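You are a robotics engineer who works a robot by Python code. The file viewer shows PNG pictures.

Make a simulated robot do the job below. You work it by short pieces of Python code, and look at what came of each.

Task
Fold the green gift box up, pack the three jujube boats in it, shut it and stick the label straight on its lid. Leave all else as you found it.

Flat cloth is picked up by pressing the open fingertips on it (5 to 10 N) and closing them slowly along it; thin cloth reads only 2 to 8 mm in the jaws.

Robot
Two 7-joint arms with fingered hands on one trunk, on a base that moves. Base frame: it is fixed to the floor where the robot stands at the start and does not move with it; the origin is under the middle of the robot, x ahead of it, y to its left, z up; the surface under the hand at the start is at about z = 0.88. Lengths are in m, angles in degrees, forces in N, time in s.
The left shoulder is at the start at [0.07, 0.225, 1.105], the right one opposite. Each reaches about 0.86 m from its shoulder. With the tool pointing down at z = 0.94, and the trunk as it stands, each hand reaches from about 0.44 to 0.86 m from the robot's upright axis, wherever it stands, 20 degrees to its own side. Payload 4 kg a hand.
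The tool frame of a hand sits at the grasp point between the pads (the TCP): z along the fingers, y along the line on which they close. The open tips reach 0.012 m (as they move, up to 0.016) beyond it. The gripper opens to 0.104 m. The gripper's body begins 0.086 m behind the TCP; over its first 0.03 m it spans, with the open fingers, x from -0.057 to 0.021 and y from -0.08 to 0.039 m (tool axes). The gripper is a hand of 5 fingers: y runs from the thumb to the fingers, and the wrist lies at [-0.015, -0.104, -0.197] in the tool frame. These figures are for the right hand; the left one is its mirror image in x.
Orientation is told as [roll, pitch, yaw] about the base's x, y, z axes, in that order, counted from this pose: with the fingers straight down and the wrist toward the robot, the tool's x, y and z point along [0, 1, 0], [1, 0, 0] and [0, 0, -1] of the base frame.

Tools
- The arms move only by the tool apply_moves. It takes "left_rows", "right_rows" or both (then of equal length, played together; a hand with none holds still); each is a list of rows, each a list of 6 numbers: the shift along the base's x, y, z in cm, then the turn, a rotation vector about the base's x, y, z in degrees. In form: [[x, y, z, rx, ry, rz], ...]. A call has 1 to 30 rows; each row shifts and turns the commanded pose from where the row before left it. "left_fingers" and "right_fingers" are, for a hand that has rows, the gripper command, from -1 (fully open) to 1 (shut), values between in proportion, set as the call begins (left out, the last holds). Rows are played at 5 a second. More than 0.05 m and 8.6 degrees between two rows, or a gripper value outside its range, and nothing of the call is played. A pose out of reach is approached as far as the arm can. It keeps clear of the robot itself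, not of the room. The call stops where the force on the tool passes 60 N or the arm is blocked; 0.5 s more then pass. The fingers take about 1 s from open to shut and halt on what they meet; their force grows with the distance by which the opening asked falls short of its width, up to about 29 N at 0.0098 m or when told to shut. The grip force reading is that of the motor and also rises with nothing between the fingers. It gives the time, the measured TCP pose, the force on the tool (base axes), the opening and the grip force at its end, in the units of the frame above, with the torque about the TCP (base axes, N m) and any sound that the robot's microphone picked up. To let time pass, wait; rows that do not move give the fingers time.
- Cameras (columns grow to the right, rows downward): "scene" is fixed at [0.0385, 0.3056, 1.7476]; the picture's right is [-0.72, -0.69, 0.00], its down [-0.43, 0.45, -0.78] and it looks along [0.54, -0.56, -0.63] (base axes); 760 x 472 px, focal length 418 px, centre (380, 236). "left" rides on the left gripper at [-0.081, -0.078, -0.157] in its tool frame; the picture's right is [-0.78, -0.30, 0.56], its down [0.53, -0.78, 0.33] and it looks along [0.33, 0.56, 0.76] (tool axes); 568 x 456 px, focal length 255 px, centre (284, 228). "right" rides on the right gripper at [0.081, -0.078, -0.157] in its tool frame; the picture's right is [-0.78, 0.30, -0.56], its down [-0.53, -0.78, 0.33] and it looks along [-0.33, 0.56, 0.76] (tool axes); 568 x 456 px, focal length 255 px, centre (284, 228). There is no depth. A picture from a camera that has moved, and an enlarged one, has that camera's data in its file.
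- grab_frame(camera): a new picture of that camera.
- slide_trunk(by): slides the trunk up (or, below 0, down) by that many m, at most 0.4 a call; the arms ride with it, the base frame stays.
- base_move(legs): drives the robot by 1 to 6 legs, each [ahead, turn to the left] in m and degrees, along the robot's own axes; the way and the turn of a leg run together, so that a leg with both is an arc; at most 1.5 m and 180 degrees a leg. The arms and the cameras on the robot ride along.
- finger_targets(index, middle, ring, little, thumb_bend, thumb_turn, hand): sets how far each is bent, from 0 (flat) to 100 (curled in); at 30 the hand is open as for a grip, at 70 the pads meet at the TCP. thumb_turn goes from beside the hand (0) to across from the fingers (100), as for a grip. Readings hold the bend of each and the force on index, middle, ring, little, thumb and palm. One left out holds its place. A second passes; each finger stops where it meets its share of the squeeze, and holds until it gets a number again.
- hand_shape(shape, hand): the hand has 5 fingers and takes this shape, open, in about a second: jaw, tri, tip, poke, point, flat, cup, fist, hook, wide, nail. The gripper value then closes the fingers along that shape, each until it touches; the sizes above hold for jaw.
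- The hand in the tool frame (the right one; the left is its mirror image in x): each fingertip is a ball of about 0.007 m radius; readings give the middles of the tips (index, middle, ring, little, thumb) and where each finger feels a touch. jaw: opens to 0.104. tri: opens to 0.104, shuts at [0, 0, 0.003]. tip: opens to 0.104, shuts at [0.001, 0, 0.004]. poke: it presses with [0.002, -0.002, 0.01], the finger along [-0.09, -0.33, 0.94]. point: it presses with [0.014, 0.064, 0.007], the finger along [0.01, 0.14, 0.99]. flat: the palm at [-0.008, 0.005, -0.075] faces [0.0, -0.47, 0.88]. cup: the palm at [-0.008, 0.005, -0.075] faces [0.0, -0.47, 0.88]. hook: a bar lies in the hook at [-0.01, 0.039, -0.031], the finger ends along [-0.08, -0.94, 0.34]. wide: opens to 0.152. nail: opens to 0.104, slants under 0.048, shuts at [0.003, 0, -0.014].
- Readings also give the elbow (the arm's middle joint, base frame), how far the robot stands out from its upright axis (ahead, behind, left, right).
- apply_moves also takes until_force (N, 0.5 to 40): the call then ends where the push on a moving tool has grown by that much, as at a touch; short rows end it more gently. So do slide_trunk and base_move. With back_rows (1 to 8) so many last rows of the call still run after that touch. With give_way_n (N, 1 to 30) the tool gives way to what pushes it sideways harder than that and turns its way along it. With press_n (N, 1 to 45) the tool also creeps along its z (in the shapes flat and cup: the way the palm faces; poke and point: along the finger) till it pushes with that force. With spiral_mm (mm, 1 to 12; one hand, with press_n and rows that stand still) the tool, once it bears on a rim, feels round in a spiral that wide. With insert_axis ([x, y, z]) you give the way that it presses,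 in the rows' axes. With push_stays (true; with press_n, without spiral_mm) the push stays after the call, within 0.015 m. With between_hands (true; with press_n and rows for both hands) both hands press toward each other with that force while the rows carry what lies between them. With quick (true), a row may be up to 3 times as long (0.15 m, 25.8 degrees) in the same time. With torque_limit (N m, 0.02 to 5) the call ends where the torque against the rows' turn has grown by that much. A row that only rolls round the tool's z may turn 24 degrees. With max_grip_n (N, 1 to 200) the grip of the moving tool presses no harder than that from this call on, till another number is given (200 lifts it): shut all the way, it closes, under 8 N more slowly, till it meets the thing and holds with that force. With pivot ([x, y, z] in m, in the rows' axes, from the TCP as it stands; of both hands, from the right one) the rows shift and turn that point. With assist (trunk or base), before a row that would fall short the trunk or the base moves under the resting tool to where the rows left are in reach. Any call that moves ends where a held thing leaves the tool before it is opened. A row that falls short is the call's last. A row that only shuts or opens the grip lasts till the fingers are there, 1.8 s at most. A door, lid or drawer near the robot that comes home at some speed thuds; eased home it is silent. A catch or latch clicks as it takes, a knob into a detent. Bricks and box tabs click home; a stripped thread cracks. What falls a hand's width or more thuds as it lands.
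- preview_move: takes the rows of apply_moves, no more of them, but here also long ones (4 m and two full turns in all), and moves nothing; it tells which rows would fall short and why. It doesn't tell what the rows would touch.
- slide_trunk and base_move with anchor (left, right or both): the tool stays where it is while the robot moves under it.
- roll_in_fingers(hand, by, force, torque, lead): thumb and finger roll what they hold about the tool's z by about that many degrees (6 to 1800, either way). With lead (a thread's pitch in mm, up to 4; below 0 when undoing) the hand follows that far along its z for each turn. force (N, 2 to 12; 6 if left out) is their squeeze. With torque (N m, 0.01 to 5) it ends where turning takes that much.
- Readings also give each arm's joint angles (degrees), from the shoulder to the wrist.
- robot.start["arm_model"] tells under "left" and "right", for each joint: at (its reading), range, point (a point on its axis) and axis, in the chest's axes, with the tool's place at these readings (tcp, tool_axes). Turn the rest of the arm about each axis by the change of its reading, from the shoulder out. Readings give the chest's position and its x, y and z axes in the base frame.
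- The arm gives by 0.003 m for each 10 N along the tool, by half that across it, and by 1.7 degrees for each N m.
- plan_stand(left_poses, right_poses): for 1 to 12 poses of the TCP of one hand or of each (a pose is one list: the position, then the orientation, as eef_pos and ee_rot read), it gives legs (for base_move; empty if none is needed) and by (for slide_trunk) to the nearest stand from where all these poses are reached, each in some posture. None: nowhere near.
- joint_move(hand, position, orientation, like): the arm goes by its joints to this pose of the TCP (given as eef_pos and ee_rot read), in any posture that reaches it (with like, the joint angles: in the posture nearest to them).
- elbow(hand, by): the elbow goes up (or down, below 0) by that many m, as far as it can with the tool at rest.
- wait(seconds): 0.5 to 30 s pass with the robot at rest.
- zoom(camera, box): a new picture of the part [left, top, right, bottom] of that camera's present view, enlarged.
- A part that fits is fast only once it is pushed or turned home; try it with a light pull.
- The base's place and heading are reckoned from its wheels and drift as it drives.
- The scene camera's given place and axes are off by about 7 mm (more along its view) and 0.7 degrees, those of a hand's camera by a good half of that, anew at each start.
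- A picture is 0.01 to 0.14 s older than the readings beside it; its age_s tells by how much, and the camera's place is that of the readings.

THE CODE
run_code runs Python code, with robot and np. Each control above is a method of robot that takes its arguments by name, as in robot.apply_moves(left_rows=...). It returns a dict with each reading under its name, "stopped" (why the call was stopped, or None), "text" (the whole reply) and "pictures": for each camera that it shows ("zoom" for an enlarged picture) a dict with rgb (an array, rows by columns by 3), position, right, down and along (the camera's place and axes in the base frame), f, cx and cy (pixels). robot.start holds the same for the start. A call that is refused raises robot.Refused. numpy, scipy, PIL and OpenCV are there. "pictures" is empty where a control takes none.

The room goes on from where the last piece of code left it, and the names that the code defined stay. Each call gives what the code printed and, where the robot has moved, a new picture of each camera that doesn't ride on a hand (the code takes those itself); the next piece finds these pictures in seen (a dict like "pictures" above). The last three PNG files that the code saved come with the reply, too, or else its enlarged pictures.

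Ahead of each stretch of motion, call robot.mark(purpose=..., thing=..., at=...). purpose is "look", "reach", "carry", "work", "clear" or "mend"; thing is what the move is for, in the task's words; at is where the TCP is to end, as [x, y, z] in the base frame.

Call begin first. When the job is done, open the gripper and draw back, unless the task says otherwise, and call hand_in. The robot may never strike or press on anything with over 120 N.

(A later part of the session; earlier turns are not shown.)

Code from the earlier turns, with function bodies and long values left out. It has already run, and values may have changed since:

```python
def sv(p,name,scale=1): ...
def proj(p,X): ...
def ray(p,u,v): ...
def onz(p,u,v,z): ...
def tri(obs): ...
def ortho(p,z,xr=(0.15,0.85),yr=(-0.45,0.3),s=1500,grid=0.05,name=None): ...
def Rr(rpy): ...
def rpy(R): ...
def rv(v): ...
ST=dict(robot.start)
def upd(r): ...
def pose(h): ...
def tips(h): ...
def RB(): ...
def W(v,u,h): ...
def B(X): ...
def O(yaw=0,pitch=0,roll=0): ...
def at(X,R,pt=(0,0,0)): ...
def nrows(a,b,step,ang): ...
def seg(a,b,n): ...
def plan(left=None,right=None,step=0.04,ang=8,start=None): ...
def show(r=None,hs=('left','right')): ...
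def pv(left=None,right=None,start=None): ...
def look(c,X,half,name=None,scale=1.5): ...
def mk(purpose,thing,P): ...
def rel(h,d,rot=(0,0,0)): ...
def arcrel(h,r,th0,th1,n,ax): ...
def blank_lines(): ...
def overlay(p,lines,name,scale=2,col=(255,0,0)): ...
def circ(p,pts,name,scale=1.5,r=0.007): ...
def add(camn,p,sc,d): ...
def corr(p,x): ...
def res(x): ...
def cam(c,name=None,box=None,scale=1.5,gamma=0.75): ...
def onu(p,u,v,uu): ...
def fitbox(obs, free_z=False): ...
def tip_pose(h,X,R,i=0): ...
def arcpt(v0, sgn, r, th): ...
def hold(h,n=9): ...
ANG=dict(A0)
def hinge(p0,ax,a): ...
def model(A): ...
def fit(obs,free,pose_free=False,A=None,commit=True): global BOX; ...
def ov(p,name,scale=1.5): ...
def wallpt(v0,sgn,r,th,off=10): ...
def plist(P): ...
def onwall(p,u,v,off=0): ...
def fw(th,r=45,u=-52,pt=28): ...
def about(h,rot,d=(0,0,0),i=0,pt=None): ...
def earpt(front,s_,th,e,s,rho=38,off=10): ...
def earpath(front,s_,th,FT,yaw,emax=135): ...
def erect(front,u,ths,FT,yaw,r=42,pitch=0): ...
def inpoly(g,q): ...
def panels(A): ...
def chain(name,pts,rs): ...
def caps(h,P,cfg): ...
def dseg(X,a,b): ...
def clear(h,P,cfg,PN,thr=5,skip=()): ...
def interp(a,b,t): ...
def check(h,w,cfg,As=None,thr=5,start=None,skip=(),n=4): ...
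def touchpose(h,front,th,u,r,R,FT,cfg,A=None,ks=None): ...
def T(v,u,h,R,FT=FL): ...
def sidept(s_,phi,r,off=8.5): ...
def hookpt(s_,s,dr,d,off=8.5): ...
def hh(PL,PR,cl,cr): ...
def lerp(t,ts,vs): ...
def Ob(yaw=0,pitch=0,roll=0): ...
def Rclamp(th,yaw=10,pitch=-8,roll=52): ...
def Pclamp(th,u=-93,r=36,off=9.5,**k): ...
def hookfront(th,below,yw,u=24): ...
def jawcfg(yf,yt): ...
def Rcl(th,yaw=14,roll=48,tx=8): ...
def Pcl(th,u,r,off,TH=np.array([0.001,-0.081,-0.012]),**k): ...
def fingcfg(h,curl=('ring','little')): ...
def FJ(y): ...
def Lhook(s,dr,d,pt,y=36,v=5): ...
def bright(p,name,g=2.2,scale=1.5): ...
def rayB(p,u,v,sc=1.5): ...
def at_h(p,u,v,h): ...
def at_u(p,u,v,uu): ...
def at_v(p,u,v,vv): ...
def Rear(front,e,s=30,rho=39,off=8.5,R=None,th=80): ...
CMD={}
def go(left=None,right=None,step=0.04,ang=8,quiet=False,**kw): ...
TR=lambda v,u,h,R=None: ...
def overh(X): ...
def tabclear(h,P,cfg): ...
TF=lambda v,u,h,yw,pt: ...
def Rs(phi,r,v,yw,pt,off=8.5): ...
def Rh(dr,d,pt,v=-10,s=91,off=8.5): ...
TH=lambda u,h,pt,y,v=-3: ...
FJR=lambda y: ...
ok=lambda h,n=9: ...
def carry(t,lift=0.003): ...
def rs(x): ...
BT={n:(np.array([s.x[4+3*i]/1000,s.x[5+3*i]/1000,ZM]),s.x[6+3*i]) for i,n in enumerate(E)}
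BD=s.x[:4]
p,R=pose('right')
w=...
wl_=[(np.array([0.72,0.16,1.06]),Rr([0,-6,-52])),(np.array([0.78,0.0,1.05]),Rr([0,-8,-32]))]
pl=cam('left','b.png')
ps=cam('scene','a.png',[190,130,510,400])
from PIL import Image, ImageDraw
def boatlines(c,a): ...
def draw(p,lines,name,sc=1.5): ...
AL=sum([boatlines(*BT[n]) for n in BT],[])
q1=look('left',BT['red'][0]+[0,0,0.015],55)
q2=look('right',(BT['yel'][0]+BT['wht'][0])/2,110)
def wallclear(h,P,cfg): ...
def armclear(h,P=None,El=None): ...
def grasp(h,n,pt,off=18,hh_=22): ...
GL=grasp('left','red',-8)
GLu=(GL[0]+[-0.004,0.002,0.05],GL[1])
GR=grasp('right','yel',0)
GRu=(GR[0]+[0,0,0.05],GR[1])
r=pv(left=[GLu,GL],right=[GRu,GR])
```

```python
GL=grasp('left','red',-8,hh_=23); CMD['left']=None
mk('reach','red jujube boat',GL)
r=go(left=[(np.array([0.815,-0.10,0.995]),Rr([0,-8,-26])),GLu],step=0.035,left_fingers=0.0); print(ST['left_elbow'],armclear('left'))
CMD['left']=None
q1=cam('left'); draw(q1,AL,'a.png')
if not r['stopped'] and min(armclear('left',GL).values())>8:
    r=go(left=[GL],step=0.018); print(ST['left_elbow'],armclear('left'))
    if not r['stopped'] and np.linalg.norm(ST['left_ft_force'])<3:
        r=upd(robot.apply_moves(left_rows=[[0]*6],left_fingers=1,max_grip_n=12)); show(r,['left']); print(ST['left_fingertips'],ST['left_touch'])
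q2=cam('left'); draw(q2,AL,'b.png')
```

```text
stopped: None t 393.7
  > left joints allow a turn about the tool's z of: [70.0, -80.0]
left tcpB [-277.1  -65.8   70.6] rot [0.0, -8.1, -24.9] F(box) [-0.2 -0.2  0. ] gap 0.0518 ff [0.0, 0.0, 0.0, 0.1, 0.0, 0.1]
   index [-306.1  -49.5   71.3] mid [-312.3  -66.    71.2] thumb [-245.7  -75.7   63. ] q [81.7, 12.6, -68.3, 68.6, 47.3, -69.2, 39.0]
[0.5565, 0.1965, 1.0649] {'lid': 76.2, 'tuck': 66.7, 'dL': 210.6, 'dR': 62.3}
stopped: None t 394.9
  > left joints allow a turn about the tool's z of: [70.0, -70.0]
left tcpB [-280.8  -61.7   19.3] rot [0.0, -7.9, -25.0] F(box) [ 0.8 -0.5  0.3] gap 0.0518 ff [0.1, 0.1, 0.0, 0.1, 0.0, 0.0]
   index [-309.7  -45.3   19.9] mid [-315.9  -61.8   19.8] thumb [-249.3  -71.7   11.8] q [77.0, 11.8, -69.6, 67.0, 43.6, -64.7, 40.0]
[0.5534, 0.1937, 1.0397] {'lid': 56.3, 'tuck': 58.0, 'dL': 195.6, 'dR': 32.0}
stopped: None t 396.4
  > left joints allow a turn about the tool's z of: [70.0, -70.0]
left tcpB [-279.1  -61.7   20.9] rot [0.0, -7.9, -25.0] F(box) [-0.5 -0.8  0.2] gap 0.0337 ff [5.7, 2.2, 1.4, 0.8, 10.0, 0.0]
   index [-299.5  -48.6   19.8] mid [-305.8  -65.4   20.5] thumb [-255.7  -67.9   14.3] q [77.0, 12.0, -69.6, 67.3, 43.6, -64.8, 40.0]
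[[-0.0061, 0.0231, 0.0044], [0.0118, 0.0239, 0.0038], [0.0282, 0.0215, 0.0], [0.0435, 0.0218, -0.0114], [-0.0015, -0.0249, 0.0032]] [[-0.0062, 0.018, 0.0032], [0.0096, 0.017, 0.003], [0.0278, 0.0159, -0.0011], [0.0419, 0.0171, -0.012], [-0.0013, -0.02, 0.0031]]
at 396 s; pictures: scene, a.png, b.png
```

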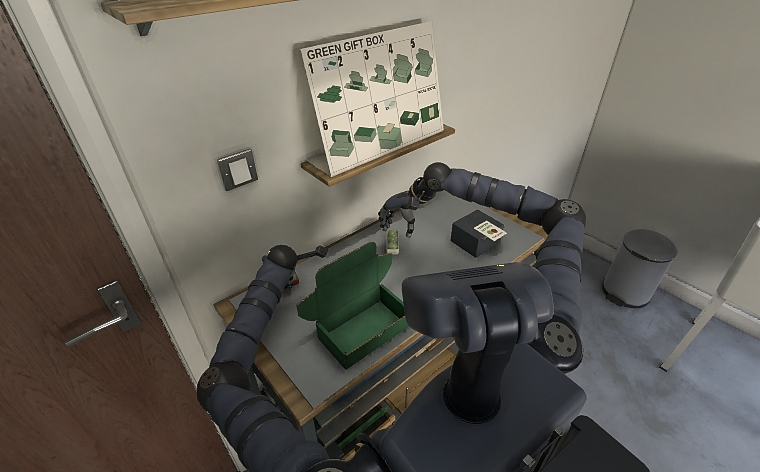

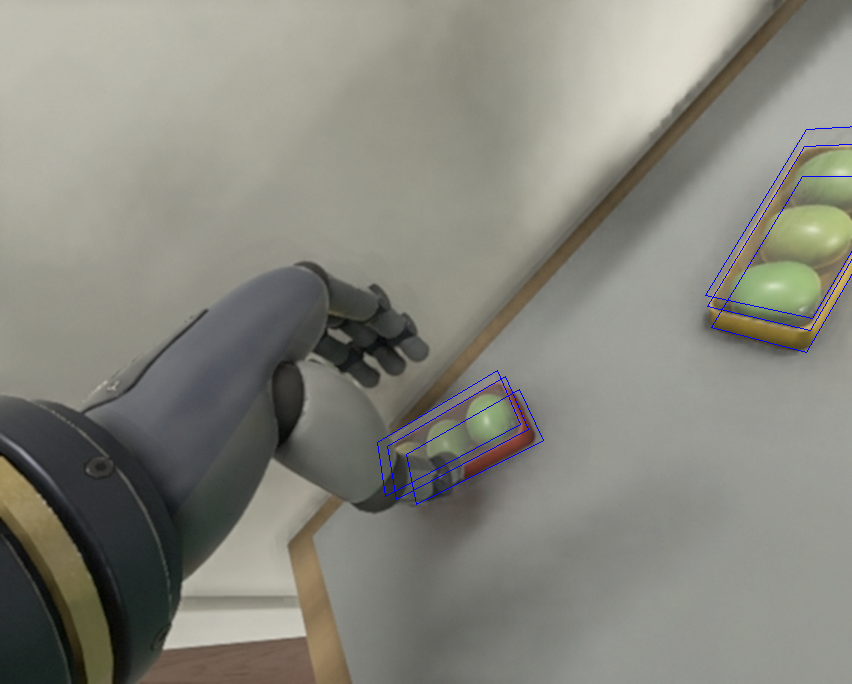

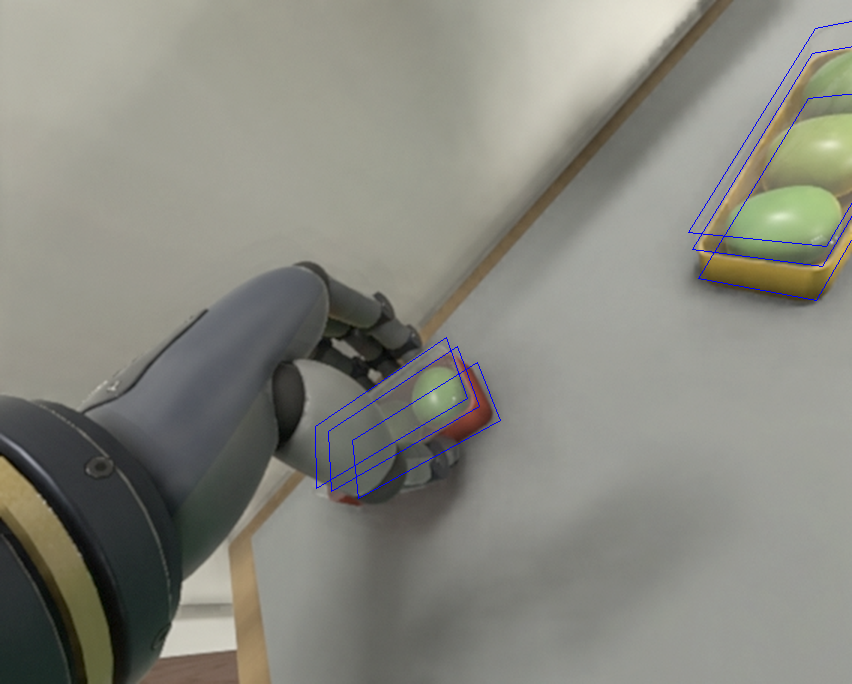

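```python
BOATC=[('boat',np.array([12.,0,4]),np.array([-48.,0,4]),22)]
PL1=(W(13,46,24.5),O(90,-8)); PL1u=(W(13,44,92),O(90,-8))
p,R=pose('left'); CMD['left']=None; CMD['right']=None
wc=[(p+[-0.006,0.003,0.04],R),(np.array([0.78,-0.03,0.99]),Rr([0,-8,-42])),(np.array([0.69,0.065,1.0]),Rr([0,-8,-72])),(np.array([0.55,0.04,1.0]),O(90,-8)),(W(16,-40,100),O(90,-8)),PL1u]
check('left',wc+[PL1],jawcfg(24,24)+BOATC,thr=14,n=6)
print(clear('left',PL1,jawcfg(29,29),panels(ANG),14,skip=('floor',)))
print([wallclear('left',P,jawcfg(24,24)) for P in wc[:2]])
GR=grasp('right','yel',0,hh_=22); GRu=(GR[0]+[0,0,0.05],GR[1])
r=pv(left=wc+[PL1])
```

```text
0 {'boat-table': 4.6}
1 {}
2 {}
3 {}
4 {'boat-dR': 2.5, 'palm-tuck': 8.4, 'little-tuck': 13.3, 'boat-lid': 2.4}
5 {'palm-tuck': 6.9, 'little-tuck': 11.6, 'boat-lid': -0.2, 'wrist-tuck': 1.7, 'little-lid': 14.0}
6 {'palm-lid': 9.5, 'palm-tuck': 8.1, 'wrist-tuck': 1.5, 'little-lid': 14.0, 'little-tuck': 13.0, 'boat-back': 0.8, 'boat-lid': 0.2, 'wrist-lid': 7.5, 'index-inL': 5.3, 'mid-inL': 5.3, 'ring-inL': 7.1, 'boat-floor': -3.0, 'boat-front': 12.5, 'boat-table': 1.5, 'index-eFL': 11.5, 'index-outL': 10.8, 'mid-outL': 10.8, 'mid-eFL': 13.9, 'ring-outL': 12.9, 'ring-eBL': 13.9, 'thumb-floor': 9.2, 'thumb-table': 13.7}
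{'palm-lid': 10.8, 'wrist-lid': 7.5, 'wrist-tuck': 3.0, 'index-eFL': 8.9, 'index-outL': 9.3, 'index-inL': 3.7, 'mid-outL': 9.3, 'mid-inL': 3.7, 'mid-eFL': 11.1, 'mid-eBL': 12.1, 'ring-outL': 10.8, 'ring-inL': 4.9, 'ring-eBL': 10.6, 'little-inL': 11.3, 'thumb-table': 13.0}
[(np.float64(22.3), 'little'), (np.float64(65.0), 'little')]
every row is in reach
left fingertips at the last pose, as now bent (base frame): [[0.516, -0.231, 0.913], [0.533, -0.233, 0.913], [0.55, -0.233, 0.916], [0.565, -0.233, 0.928], [0.527, -0.184, 0.907]]
at 396 s; pictures: scene
```

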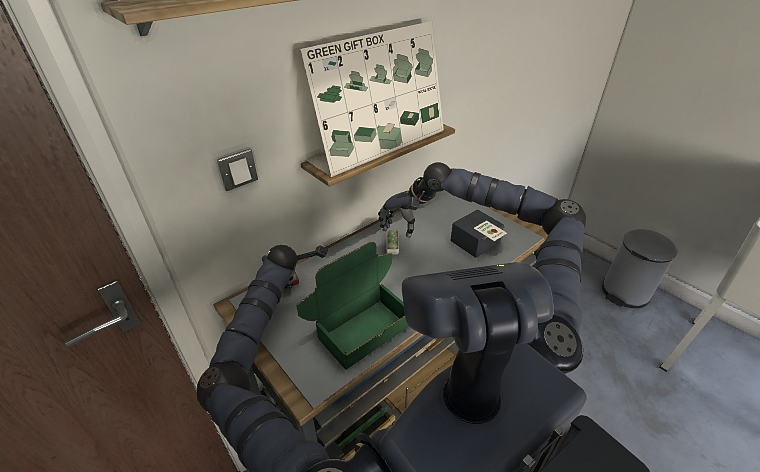

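```python
PL1u=(W(22,43,90),O(90,-8))
wc=[(p+[-0.006,0.003,0.04],R),(np.array([0.78,-0.03,0.99]),Rr([0,-8,-42])),(np.array([0.69,0.065,1.0]),Rr([0,-8,-72])),(np.array([0.545,0.04,1.0]),O(90,-8)),(W(25,-40,100),O(90,-8)),PL1u]
mk('carry','red jujube boat',PL1)
r=go(left=wc[:3],step=0.035,ang=8)
print('load',ST['left_ft_force'])
if not r['stopped']:
    pr_=pose('right')
    r=go(left=wc[3:],right=[(np.array([0.715,-0.35,0.99]),Rr([0,0,10])),(GRu[0]+[0,0,0.01],GRu[1]),GRu],step=0.035,ang=8,right_fingers=0.0)
print(ST['left_elbow'],armclear('left'),ST['right_elbow'],armclear('right'))
q2=cam('left','b.png'); q3=cam('right'); draw(q3,AL,'c.png'); ps=look('scene',W(0,0,30),60,'a.png')
```

```text
stopped: None t 399.0
  > left joints allow a turn about the tool's z of: [150.0, -200.0]
left tcpB [-122.8 -245.5  108.2] rot [0.1, -8.2, -72.0] F(box) [-0.6 -0.2 -0.6] gap 0.0328 ff [5.7, 2.2, 1.3, 1.5, 10.9, 0.0]
   index [-127.1 -221.7  107.2] mid [-142.1 -230.   107.7] thumb [-112.8 -269.4  101.5] q [70.4, 50.9, -50.0, 99.5, 95.5, -72.7, -18.6]
load [0.6, 0.1, -0.6]
stopped: None t 402.1
  > left joints allow a turn about the tool's z of: [160.0, -170.0]
  > right joints allow a turn about the tool's z of: [120.0, -80.0]
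left tcpB [20.5 44.3 88.6] rot [-0.1, -7.9, -96.7] F(box) [-0.3  0.6  0.2] gap 0.0328 ff [5.7, 2.3, 1.4, 1.4, 10.8, 0.0]
   index [26.6 67.8 87.5] mid [ 9.5 66.5 88. ] thumb [20.1 21.  82.2] q [77.4, 15.3, -66.1, 104.5, 83.8, -67.7, -1.4]
right tcpB [-221.9  100.5   68.7] rot [0.2, -0.1, 7.1] F(box) [-0.   0.2  0.8] gap 0.0522 ff [0.0, 0.0, 0.0, 0.1, 0.0, 0.1]
   index [-252.6   86.7   65.3] mid [-257.9  102.7   65.6] thumb [-189.7  108.6   65.9] q [107.2, 36.9, -108.0, 82.9, 85.0, -51.9, 33.6]
[0.5531, 0.2149, 1.0409] {'lid': 68.1, 'tuck': 32.5, 'dL': 175.4, 'dR': 72.8} [0.3744, -0.471, 1.1812] {'lid': 82.9, 'tuck': 64.4, 'dL': 84.9, 'dR': 222.5}
at 402 s; pictures: scene, b.png, c.png, a.png
```

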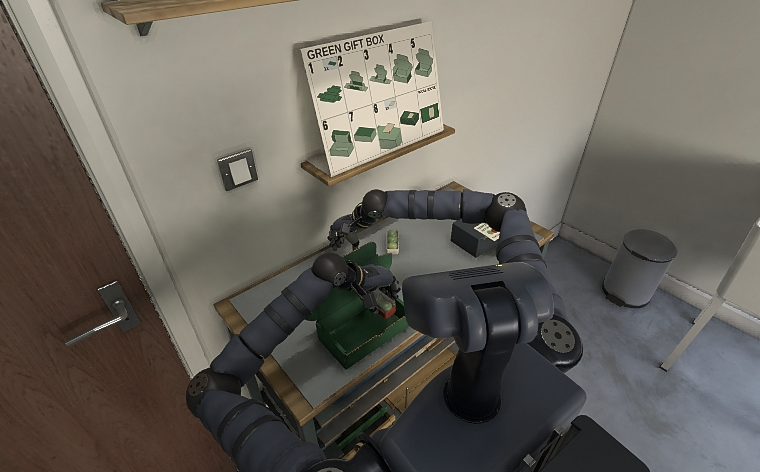

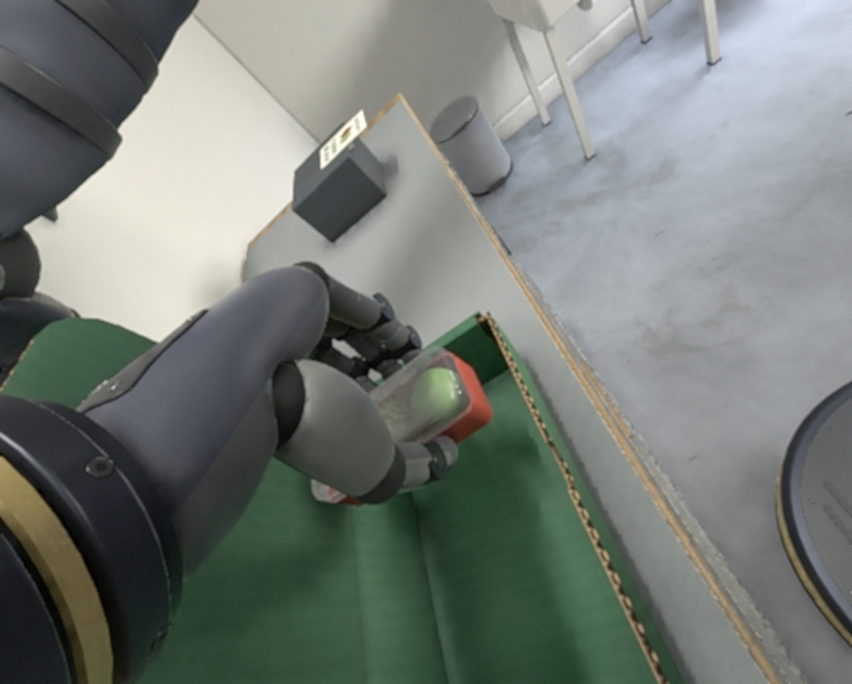

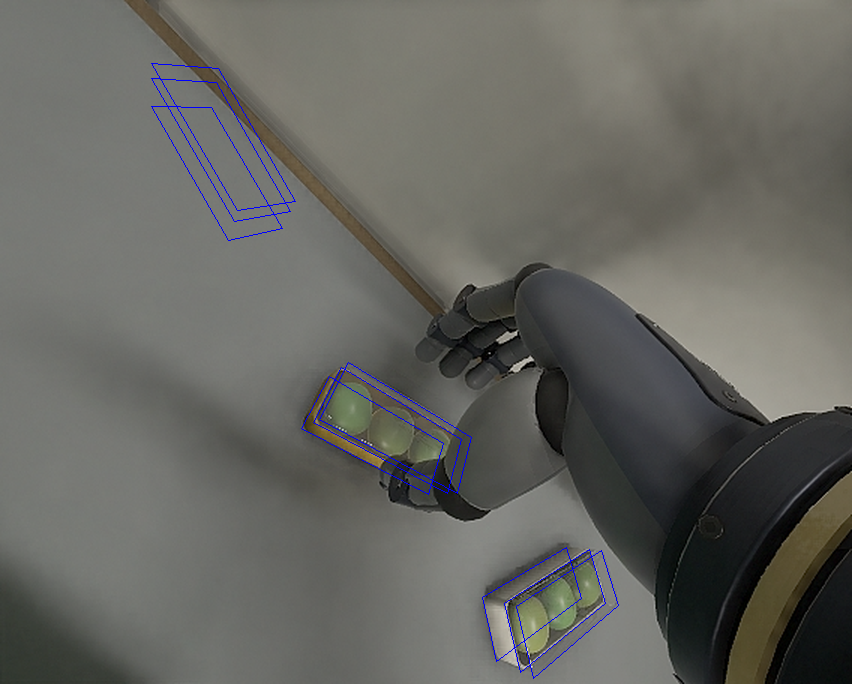

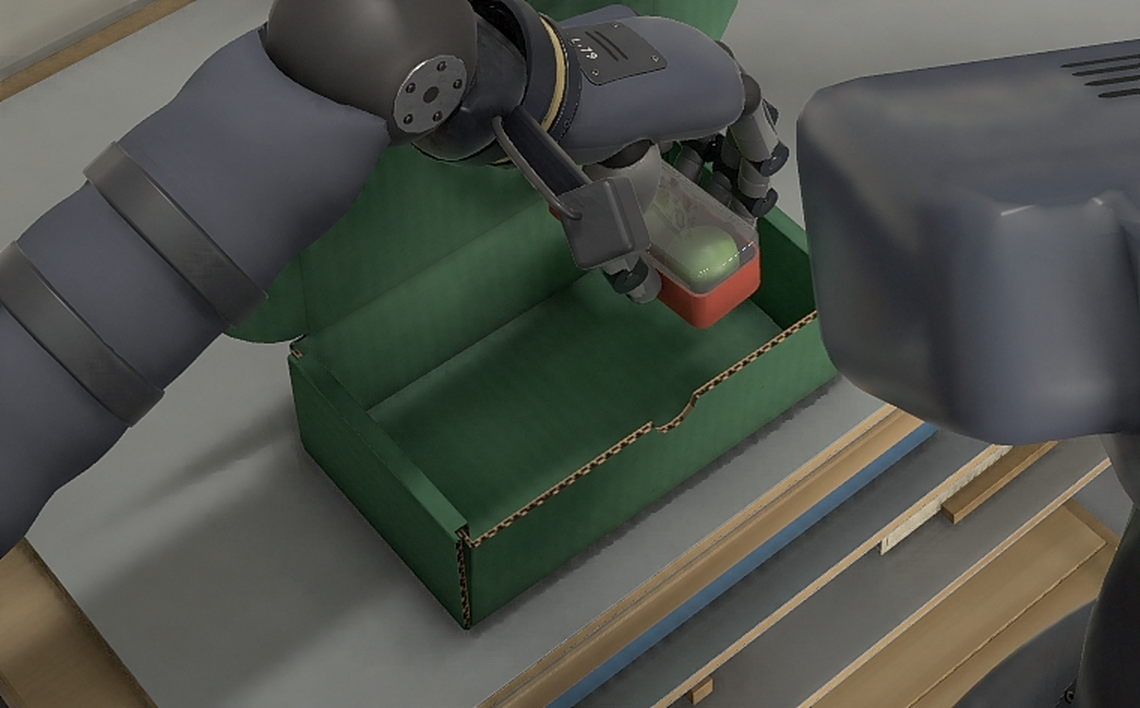

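```python
CMD['left']=None; CMD['right']=None
RL=O(86.5,-8)
r=go(left=[(W(20,44,60),RL),(W(19,45,42),RL),(W(14.5,45,30),RL)],right=[(GR[0]+[0,0,0.03],GR[1]),(GR[0]+[0,0,0.01],GR[1]),GR],step=0.015)
if not r['stopped'] and np.linalg.norm(ST['left_ft_force'])<3:
    r=go(left=[(W(14.5,45,21),RL)],step=0.003,until_force=2.5)
    r=upd(robot.apply_moves(left_rows=[[0]*6],right_rows=[[0]*6],left_fingers=0.2,right_fingers=1,max_grip_n=12)); show(r)
    print(ST['right_fingertips'],ST['right_touch'])
q2=cam('left','b.png'); q3=cam('right'); draw(q3,AL,'c.png')
```

```text
stopped: None t 403.5
  > left joints allow a turn about the tool's z of: [160.0, -170.0]
  > right joints allow a turn about the tool's z of: [120.0, -80.0]
left tcpB [14.7 43.1 28.4] rot [0.2, -8.2, -100.4] F(box) [-1.1  0.4 -0.3] gap 0.0328 ff [5.7, 2.2, 1.4, 1.4, 10.7, 0.0]
   index [22.3 66.2 27.4] mid [ 5.1 66.  27.9] thumb [12.7 19.9 21.8] q [70.8, 16.2, -69.1, 102.5, 82.2, -63.7, -10.6]
right tcpB [-222.1   99.9   19.7] rot [0.1, -0.1, 7.1] F(box) [ 0.4 -0.5 -0.4] gap 0.0522 ff [0.0, 0.0, 0.1, 0.0, 0.1, 0.0]
   index [-252.7   86.2   16.3] mid [-258.   102.2   16.6] thumb [-189.9  108.1   16.9] q [102.9, 36.8, -110.4, 83.7, 80.1, -46.9, 37.1]
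stopped: stopped in row 3 (left hand): the force on the tool changed by as much as was asked; the commanded pose now lies on the row's line, as far along as the tool got t 404.8
  > left joints allow a turn about the tool's z of: [160.0, -170.0]
  > stopped in row 3 (left hand): the force on the tool changed by as much as was asked; the commanded pose now lies on the row's line, as far along as the tool got
left tcpB [15.  43.3 23.6] rot [0.3, -8.2, -100.4] F(box) [ 0.2 -0.8  0.1] gap 0.0329 ff [5.9, 2.4, 1.4, 1.6, 11.3, 0.0]
   index [22.9 67.3 23.1] mid [ 5.4 66.1 23.2] thumb [14.1 18.1 17.1] q [70.0, 16.2, -69.4, 102.4, 81.5, -63.2, -10.9]
stopped: None t 406.3
  > left joints allow a turn about the tool's z of: [160.0, -170.0]
  > right joints allow a turn about the tool's z of: [120.0, -80.0]
left tcpB [14.8 43.2 23.3] rot [0.3, -8.2, -100.4] F(box) [-0.5 -0.4 -1. ] gap 0.0409 ff [0.0, 0.6, 0.0, 0.1, 0.0, 0.1]
   index [23.6 70.2 22.9] mid [ 5.5 71.3 22.9] thumb [12.8 14.3 15.9] q [70.0, 16.2, -69.4, 102.4, 81.5, -63.2, -10.9]
right tcpB [-222.3  101.6   20.3] rot [0.1, -0.1, 7.1] F(box) [-0.3  0.3  0.9] gap 0.0319 ff [6.3, 3.4, 1.4, 0.6, 11.3, 0.1]
   index [-244.    90.3   16.8] mid [-246.5  106.9   16.7] thumb [-197.6  107.3   17.7] q [102.8, 36.8, -110.4, 83.5, 80.2, -46.9, 36.9]
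[[0.0058, 0.0238, 0.0036], [-0.0109, 0.0223, 0.0037], [-0.028, 0.0227, -0.0005], [-0.044, 0.0209, -0.0122], [0.0004, -0.0253, 0.0026]] [[0.0051, 0.018, 0.0042], [-0.0116, 0.0175, 0.0047], [-0.0267, 0.0158, -0.0001], [-0.0426, 0.0163, -0.0118], [0.0009, -0.0198, 0.0026]]
at 406 s; pictures: scene, b.png, c.png
```

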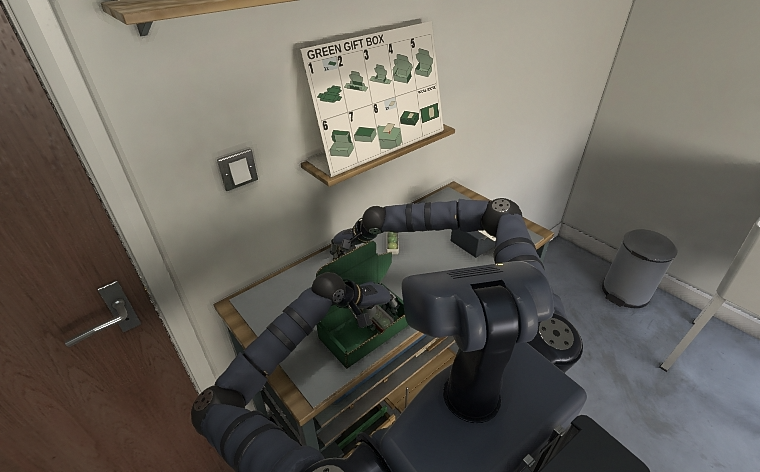

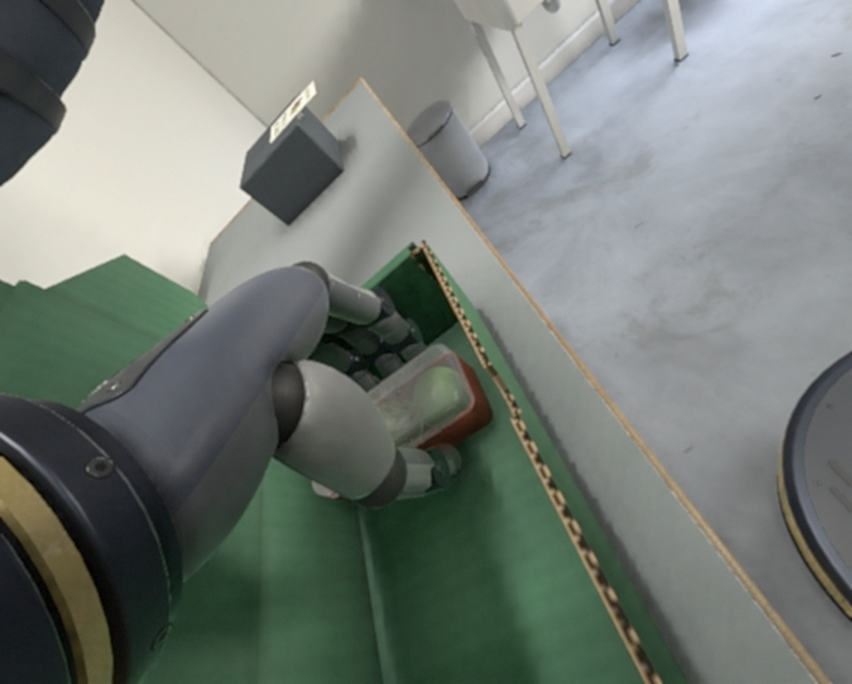

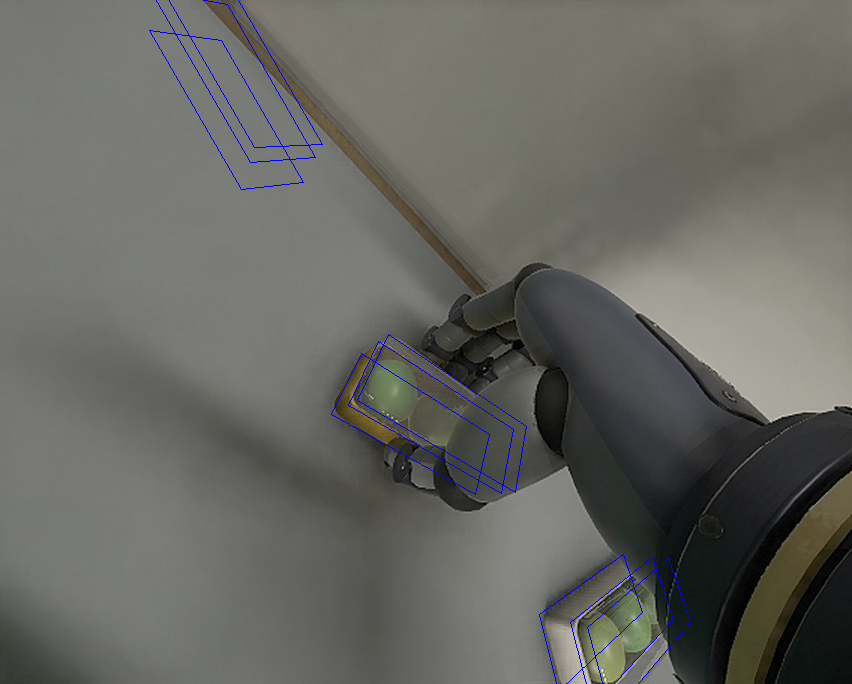

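```python
CMD['left']=None; CMD['right']=None
RR=O(-87.5,0); p,R=pose('right')
wl_=[(W(16,42,55),RL),(W(22,38,90),RL),(W(25,-60,110),O(90,-8)),(W(15,-190,125),O(90,-8))]
wr_=[(p+[0,0,0.03],R),(p+[-0.005,-0.03,0.06],Rr([0,0,12])),(np.array([0.71,-0.40,0.995]),Rr([0,0,35])),(np.array([0.60,-0.44,1.0]),Rr([0,0,70])),(W(28,190,105),RR),(W(25,60,100),RR),(W(22,-35,90),RR)]
PL2=(W(14.5,-36,22),RR)
check('left',wl_,jawcfg(28,28),thr=8)
check('right',wr_+[(W(19,-36,42),RR),PL2],jawcfg(24,24)+BOATC,thr=10,n=6)
print(hh(wl_[-1],wr_[-1],jawcfg(28,28),jawcfg(24,24)))
r=pv(left=wl_); r=pv(right=wr_+[PL2])
```

```text
0 {'wrist-lid': 4.7, 'wrist-tuck': -2.5, 'mid-inL': 7.8, 'ring-inL': 7.9}
1 {'wrist-tuck': -0.5}
2 {}
3 {}
0 {'boat-table': 2.3}
1 {}
2 {}
3 {}
4 {}
5 {}
6 {'boat-lid': 8.9, 'wrist-tuck': 9.3}
7 {'wrist-tuck': 3.6, 'boat-lid': 8.2, 'boat-front': 7.9, 'boat-back': 6.9}
8 {'wrist-tuck': -1.5, 'boat-front': 8.4, 'boat-back': 2.5, 'boat-floor': -5.5, 'wrist-lid': 6.1, 'mid-inR': 7.6, 'boat-table': -1.0, 'index-inR': 8.4, 'ring-inR': 7.1, 'index-floor': 9.5, 'mid-floor': 9.6}
(np.float64(52.6), 'mid', 'palm')
every row is in reach
left fingertips at the last pose, as now bent (base frame): [[0.54, 0.0, 1.016], [0.557, -0.002, 1.016], [0.574, -0.003, 1.019], [0.59, -0.003, 1.032], [0.553, 0.055, 1.009]]
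right hand would fall short: row 7, 8 (row 7: the arm would meet the other arm; short by 0.056 m and 0.0 degrees; another posture of the arm reaches the last pose; with assist the robot looks for a place from which the rows are in reach)
right fingertips at the last pose, as now bent (base frame): [[0.527, -0.103, 0.907], [0.544, -0.105, 0.907], [0.561, -0.106, 0.911], [0.576, -0.108, 0.923], [0.529, -0.151, 0.908]]
at 406 s; pictures: scene
```

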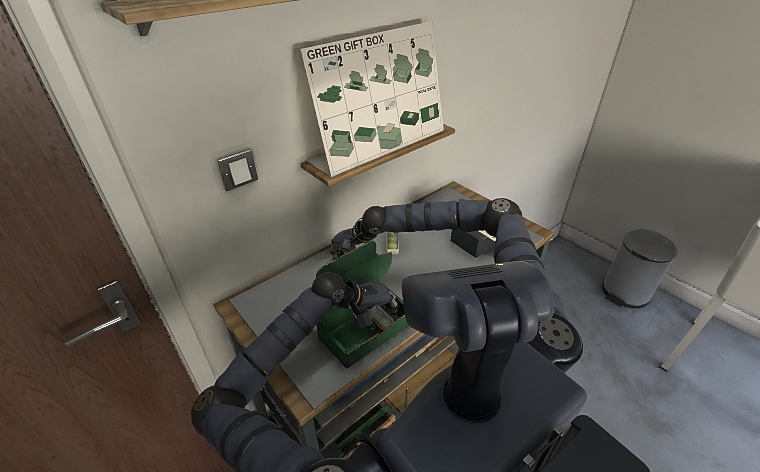

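```python
mk('carry','yellow jujube boat',PL2)
r=go(left=wl_,right=wr_[:4],step=0.035,ang=8)
print(ST['right_elbow'],armclear('right'))
CMD['right']=None
if not r['stopped']: r=go(right=wr_[4:],step=0.035,ang=8)
print(ST['right_elbow'],armclear('right'))
q3=cam('right','c.png'); q2=cam('left','b.png'); ps=look('scene',W(0,0,30),60,'a.png')
```

```text
stopped: None t 409.1
  > left joints allow a turn about the tool's z of: [160.0, -220.0]
  > right joints allow a turn about the tool's z of: [240.0, -80.0]
left tcpB [  15.6 -189.1  124. ] rot [-0.3, -8.0, -96.8] F(box) [-0.7 -0.4 -0.4] gap 0.0413 ff [0.1, 0.1, 0.0, 0.1, 0.0, 0.1]
   index [  21.2 -161.1  124. ] mid [   4.6 -161.6  123.4] thumb [  15.  -217.6  116.8] q [70.3, 51.5, -48.4, 118.0, 108.7, -76.8, -21.8]
right tcpB [-90.7 267.8 107.7] rot [0.0, -0.2, 70.0] F(box) [-0.5  0.1  0. ] gap 0.0313 ff [6.0, 3.4, 1.3, 1.0, 11.8, 0.0]
   index [-89.4 244.6 104.2] mid [-106.4  248.5  104.1] thumb [-84.7 292.2 104.1] q [100.1, 61.2, -89.3, 75.8, 125.9, -84.1, -63.8]
[0.2706, -0.5521, 1.1393] {'lid': 268.5, 'tuck': 260.9, 'dL': 238.1, 'dR': 446.1}
stopped: None t 412.1
  > right joints allow a turn about the tool's z of: [210.0, -160.0]
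right tcpB [ 22.2 -35.2  89.5] rot [-0.1, 0.2, 85.4] F(box) [-0.6  0.   0.6] gap 0.0309 ff [5.9, 3.5, 1.3, 1.4, 12.1, 0.0]
   index [ 29.6 -57.2  85.8] mid [ 12.2 -57.9  85.8] thumb [21.  -8.6 87.4] q [102.7, 42.0, -92.5, 113.2, 117.7, -58.6, -28.8]
[0.3628, -0.493, 1.165] {'lid': 89.0, 'tuck': 42.4, 'dL': 97.7, 'dR': 169.8}
at 412 s; pictures: scene, c.png, b.png, a.png
```

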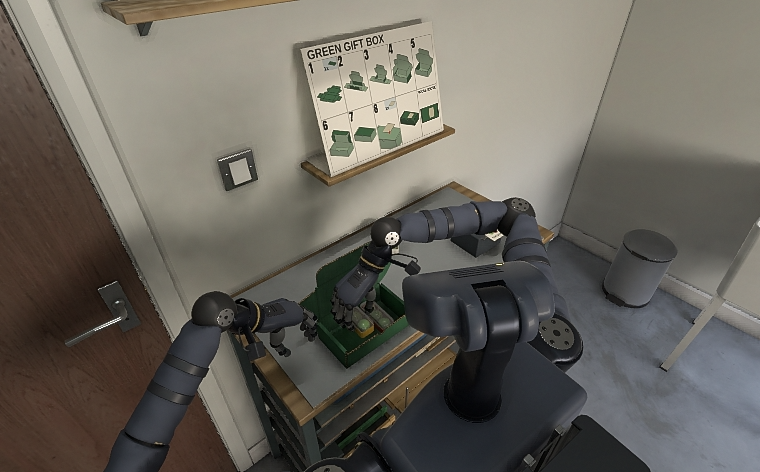

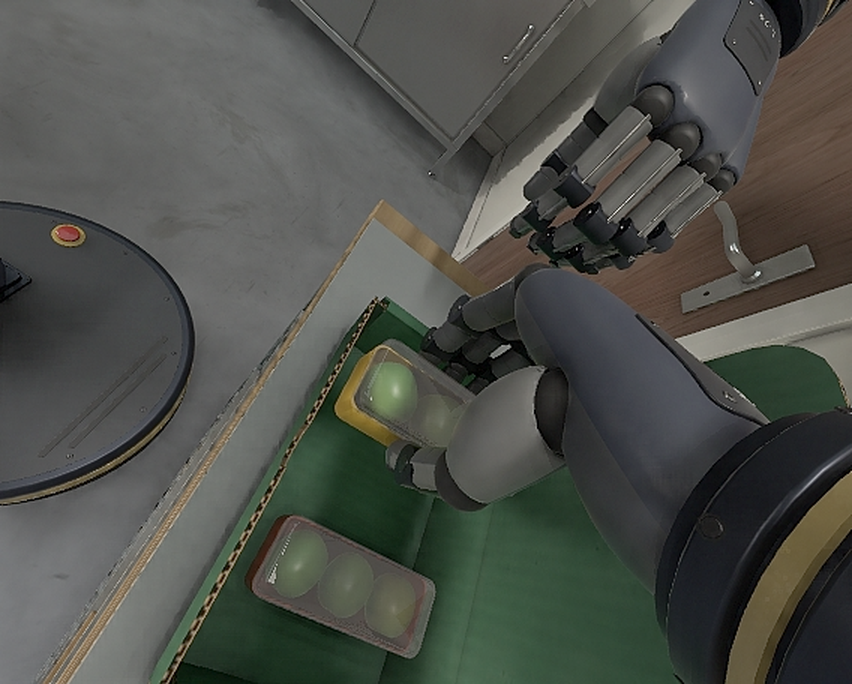

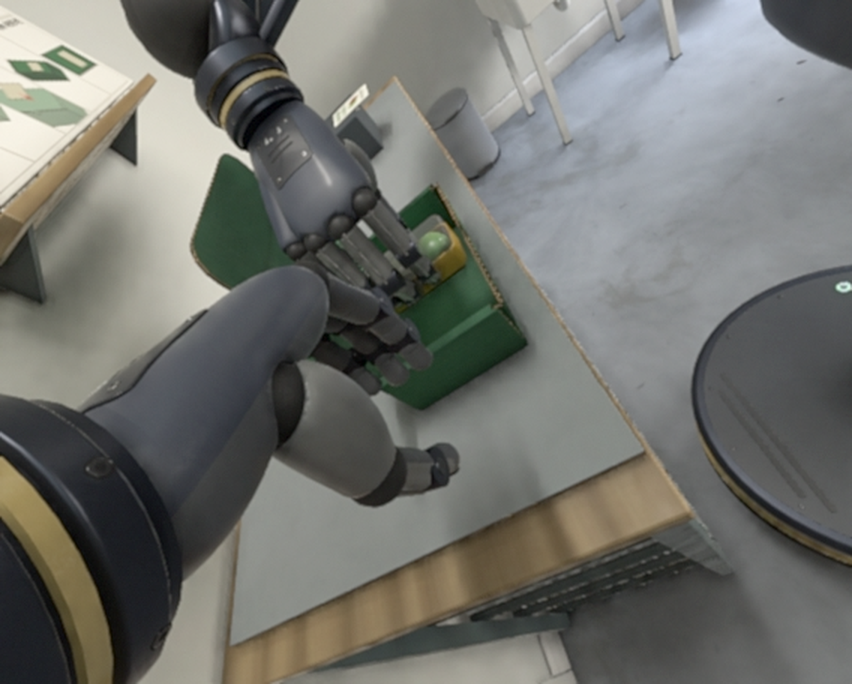

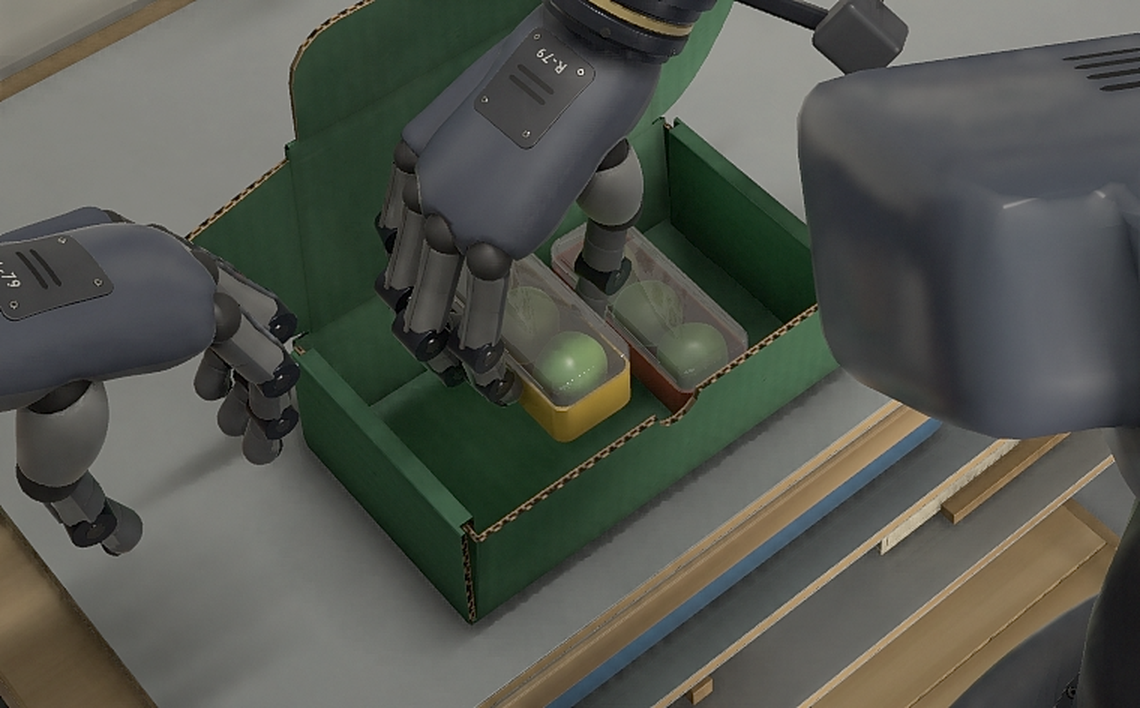

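```python
fit([(ps,1.5,{'cFR':(472,621),'FtopR':(473,535),'BtopL':(668,120),'BtopR':(297,342),'lidtipR':(288,145)}),(q3,1.5,{'FtopR':(377,299)})],['f','b','l'],True)
CMD['right']=None
r=go(right=[(W(20,-38,60),RR),(W(19,-39,42),RR),(W(14.5,-40,29),RR)],step=0.015)
if not r['stopped'] and np.linalg.norm(ST['right_ft_force'])<3:
    r=go(right=[(W(14.5,-40,19),RR)],step=0.003,until_force=2.5)
    r=upd(robot.apply_moves(right_rows=[[0]*6],right_fingers=0.25)); show(r,['right'])
    CMD['right']=None
    r=go(right=[(W(16,-37,45),RR),(W(18,-33,62),RR)],step=0.015)
q3=cam('right','c.png'); ps=look('scene',W(0,0,30),60,'a.png')
```

```text
{'f': 87.4, 'b': 87.8, 'l': 3.4} c [ 0.541  -0.1667  0.8905] yaw 173.1 res [ 1.3 -1.  -0.2  0.1  0.5  0.2 -0.6 -0.2 -0.5  0.5  0.  -0.2]
stopped: None t 413.6
  > right joints allow a turn about the tool's z of: [160.0, -130.0]
right tcpB [ 14.9 -41.3  29.5] rot [0.0, 0.1, 85.9] F(box) [ 0.   0.5 -1.5] gap 0.0309 ff [6.0, 3.6, 1.3, 1.0, 11.7, 0.0]
   index [ 22.5 -63.2  25.9] mid [  5.1 -64.1  25.8] thumb [ 13.6 -16.8  26.7] q [96.5, 41.0, -96.1, 112.3, 112.2, -53.7, -31.6]
stopped: stopped in row 4 (right hand): the force on the tool changed by as much as was asked; the commanded pose now lies on the row's line, as far along as the tool got t 415.3
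  > right joints allow a turn about the tool's z of: [160.0, -130.0]
  > stopped in row 4 (right hand): the force on the tool changed by as much as was asked; the commanded pose now lies on the row's line, as far along as the tool got
right tcpB [ 15.  -41.2  22. ] rot [-0.1, 0.2, 85.9] F(box) [-0.3  0.9  0.9] gap 0.0309 ff [5.9, 3.4, 1.3, 0.9, 11.8, 0.0]
   index [ 22.5 -63.   18.3] mid [  5.2 -64.   18.3] thumb [ 13.7 -16.7  19.2] q [95.6, 41.2, -96.4, 112.4, 111.3, -53.2, -32.0]
stopped: None t 416.2
  > right joints allow a turn about the tool's z of: [160.0, -130.0]
right tcpB [ 15.  -41.1  21.5] rot [0.0, 0.2, 85.9] F(box) [-0.7  0.1 -0.8] gap 0.0384 ff [0.0, 0.9, 0.0, 0.1, 0.0, 0.0]
   index [ 22.4 -66.1  17. ] mid [  5.7 -66.8  17.1] thumb [ 13.2 -12.1  17.7] q [95.5, 41.2, -96.4, 112.4, 111.3, -53.1, -32.0]
stopped: None t 417.4
  > right joints allow a turn about the tool's z of: [210.0, -160.0]
right tcpB [ 17.7 -31.9  61.8] rot [0.2, -0.2, 85.9] F(box) [ 0.1 -0.1 -0.5] gap 0.0394 ff [0.0, 0.1, 0.1, 0.0, 0.1, 0.0]
   index [ 24.6 -57.8  58.5] mid [  8.  -59.6  58.2] thumb [15.4 -3.8 58.7] q [98.4, 43.0, -92.6, 112.7, 115.6, -57.8, -31.7]
at 417 s; pictures: scene, c.png, a.png
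```

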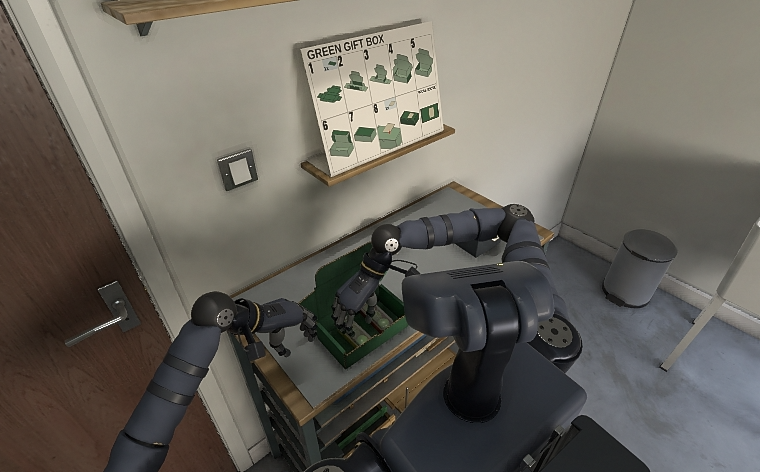

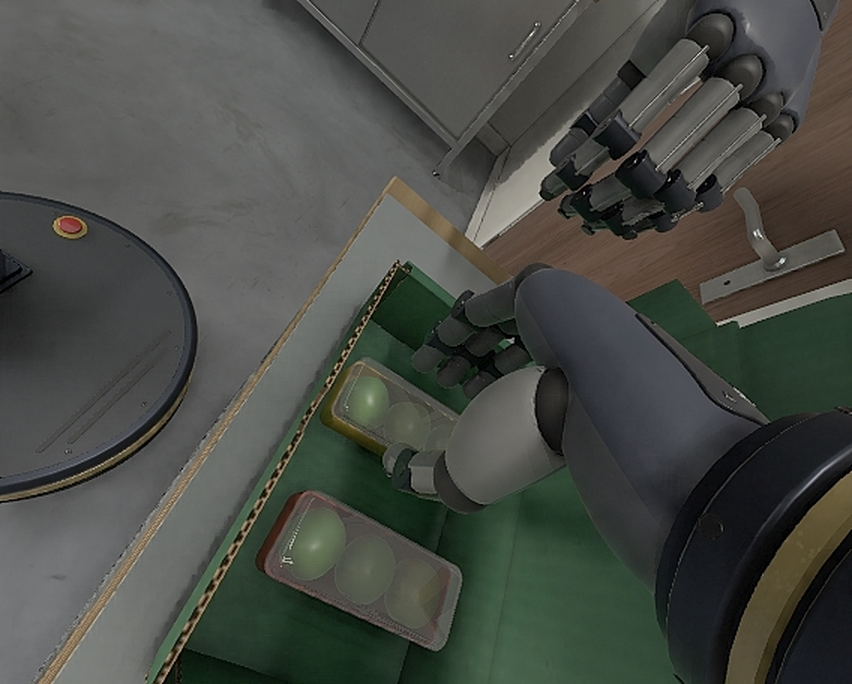

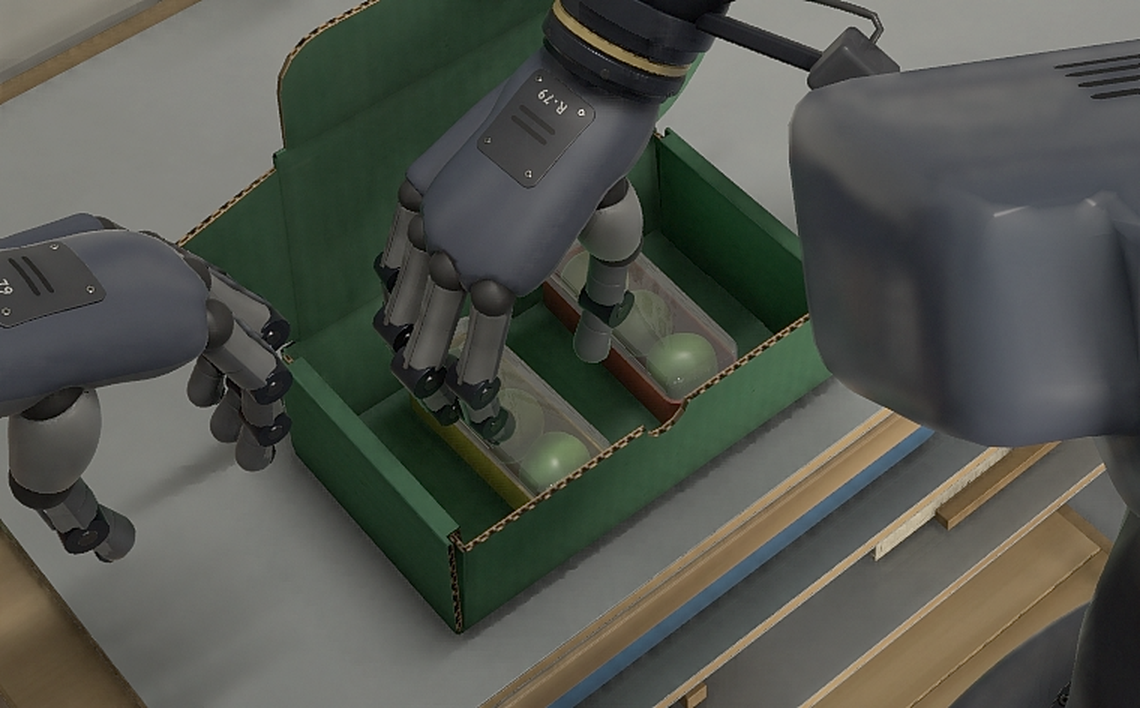

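```python
def boatB(v,u,a=0,Ht=38):
    L,Wd,Hr=BD[:3]; R=rv([0,0,a]); return [[W(*(np.array([v,u,0])+R@np.array([x*L/2,y*Wd/2,z]))) for x,y in((1,1),(1,-1),(-1,-1),(-1,1),(1,1))] for z in(0,Hr,Ht)]
q=look('right',W(-3,15,20),100); q['rgb']=np.clip(q['rgb']*1.8,0,255).astype(np.uint8)
draw(q,boatB(-3,42)+boatB(-3,-40),'a.png'); sv(q,'b.png',1.5)
```

```text
at 417 s; pictures: a.png, b.png
```

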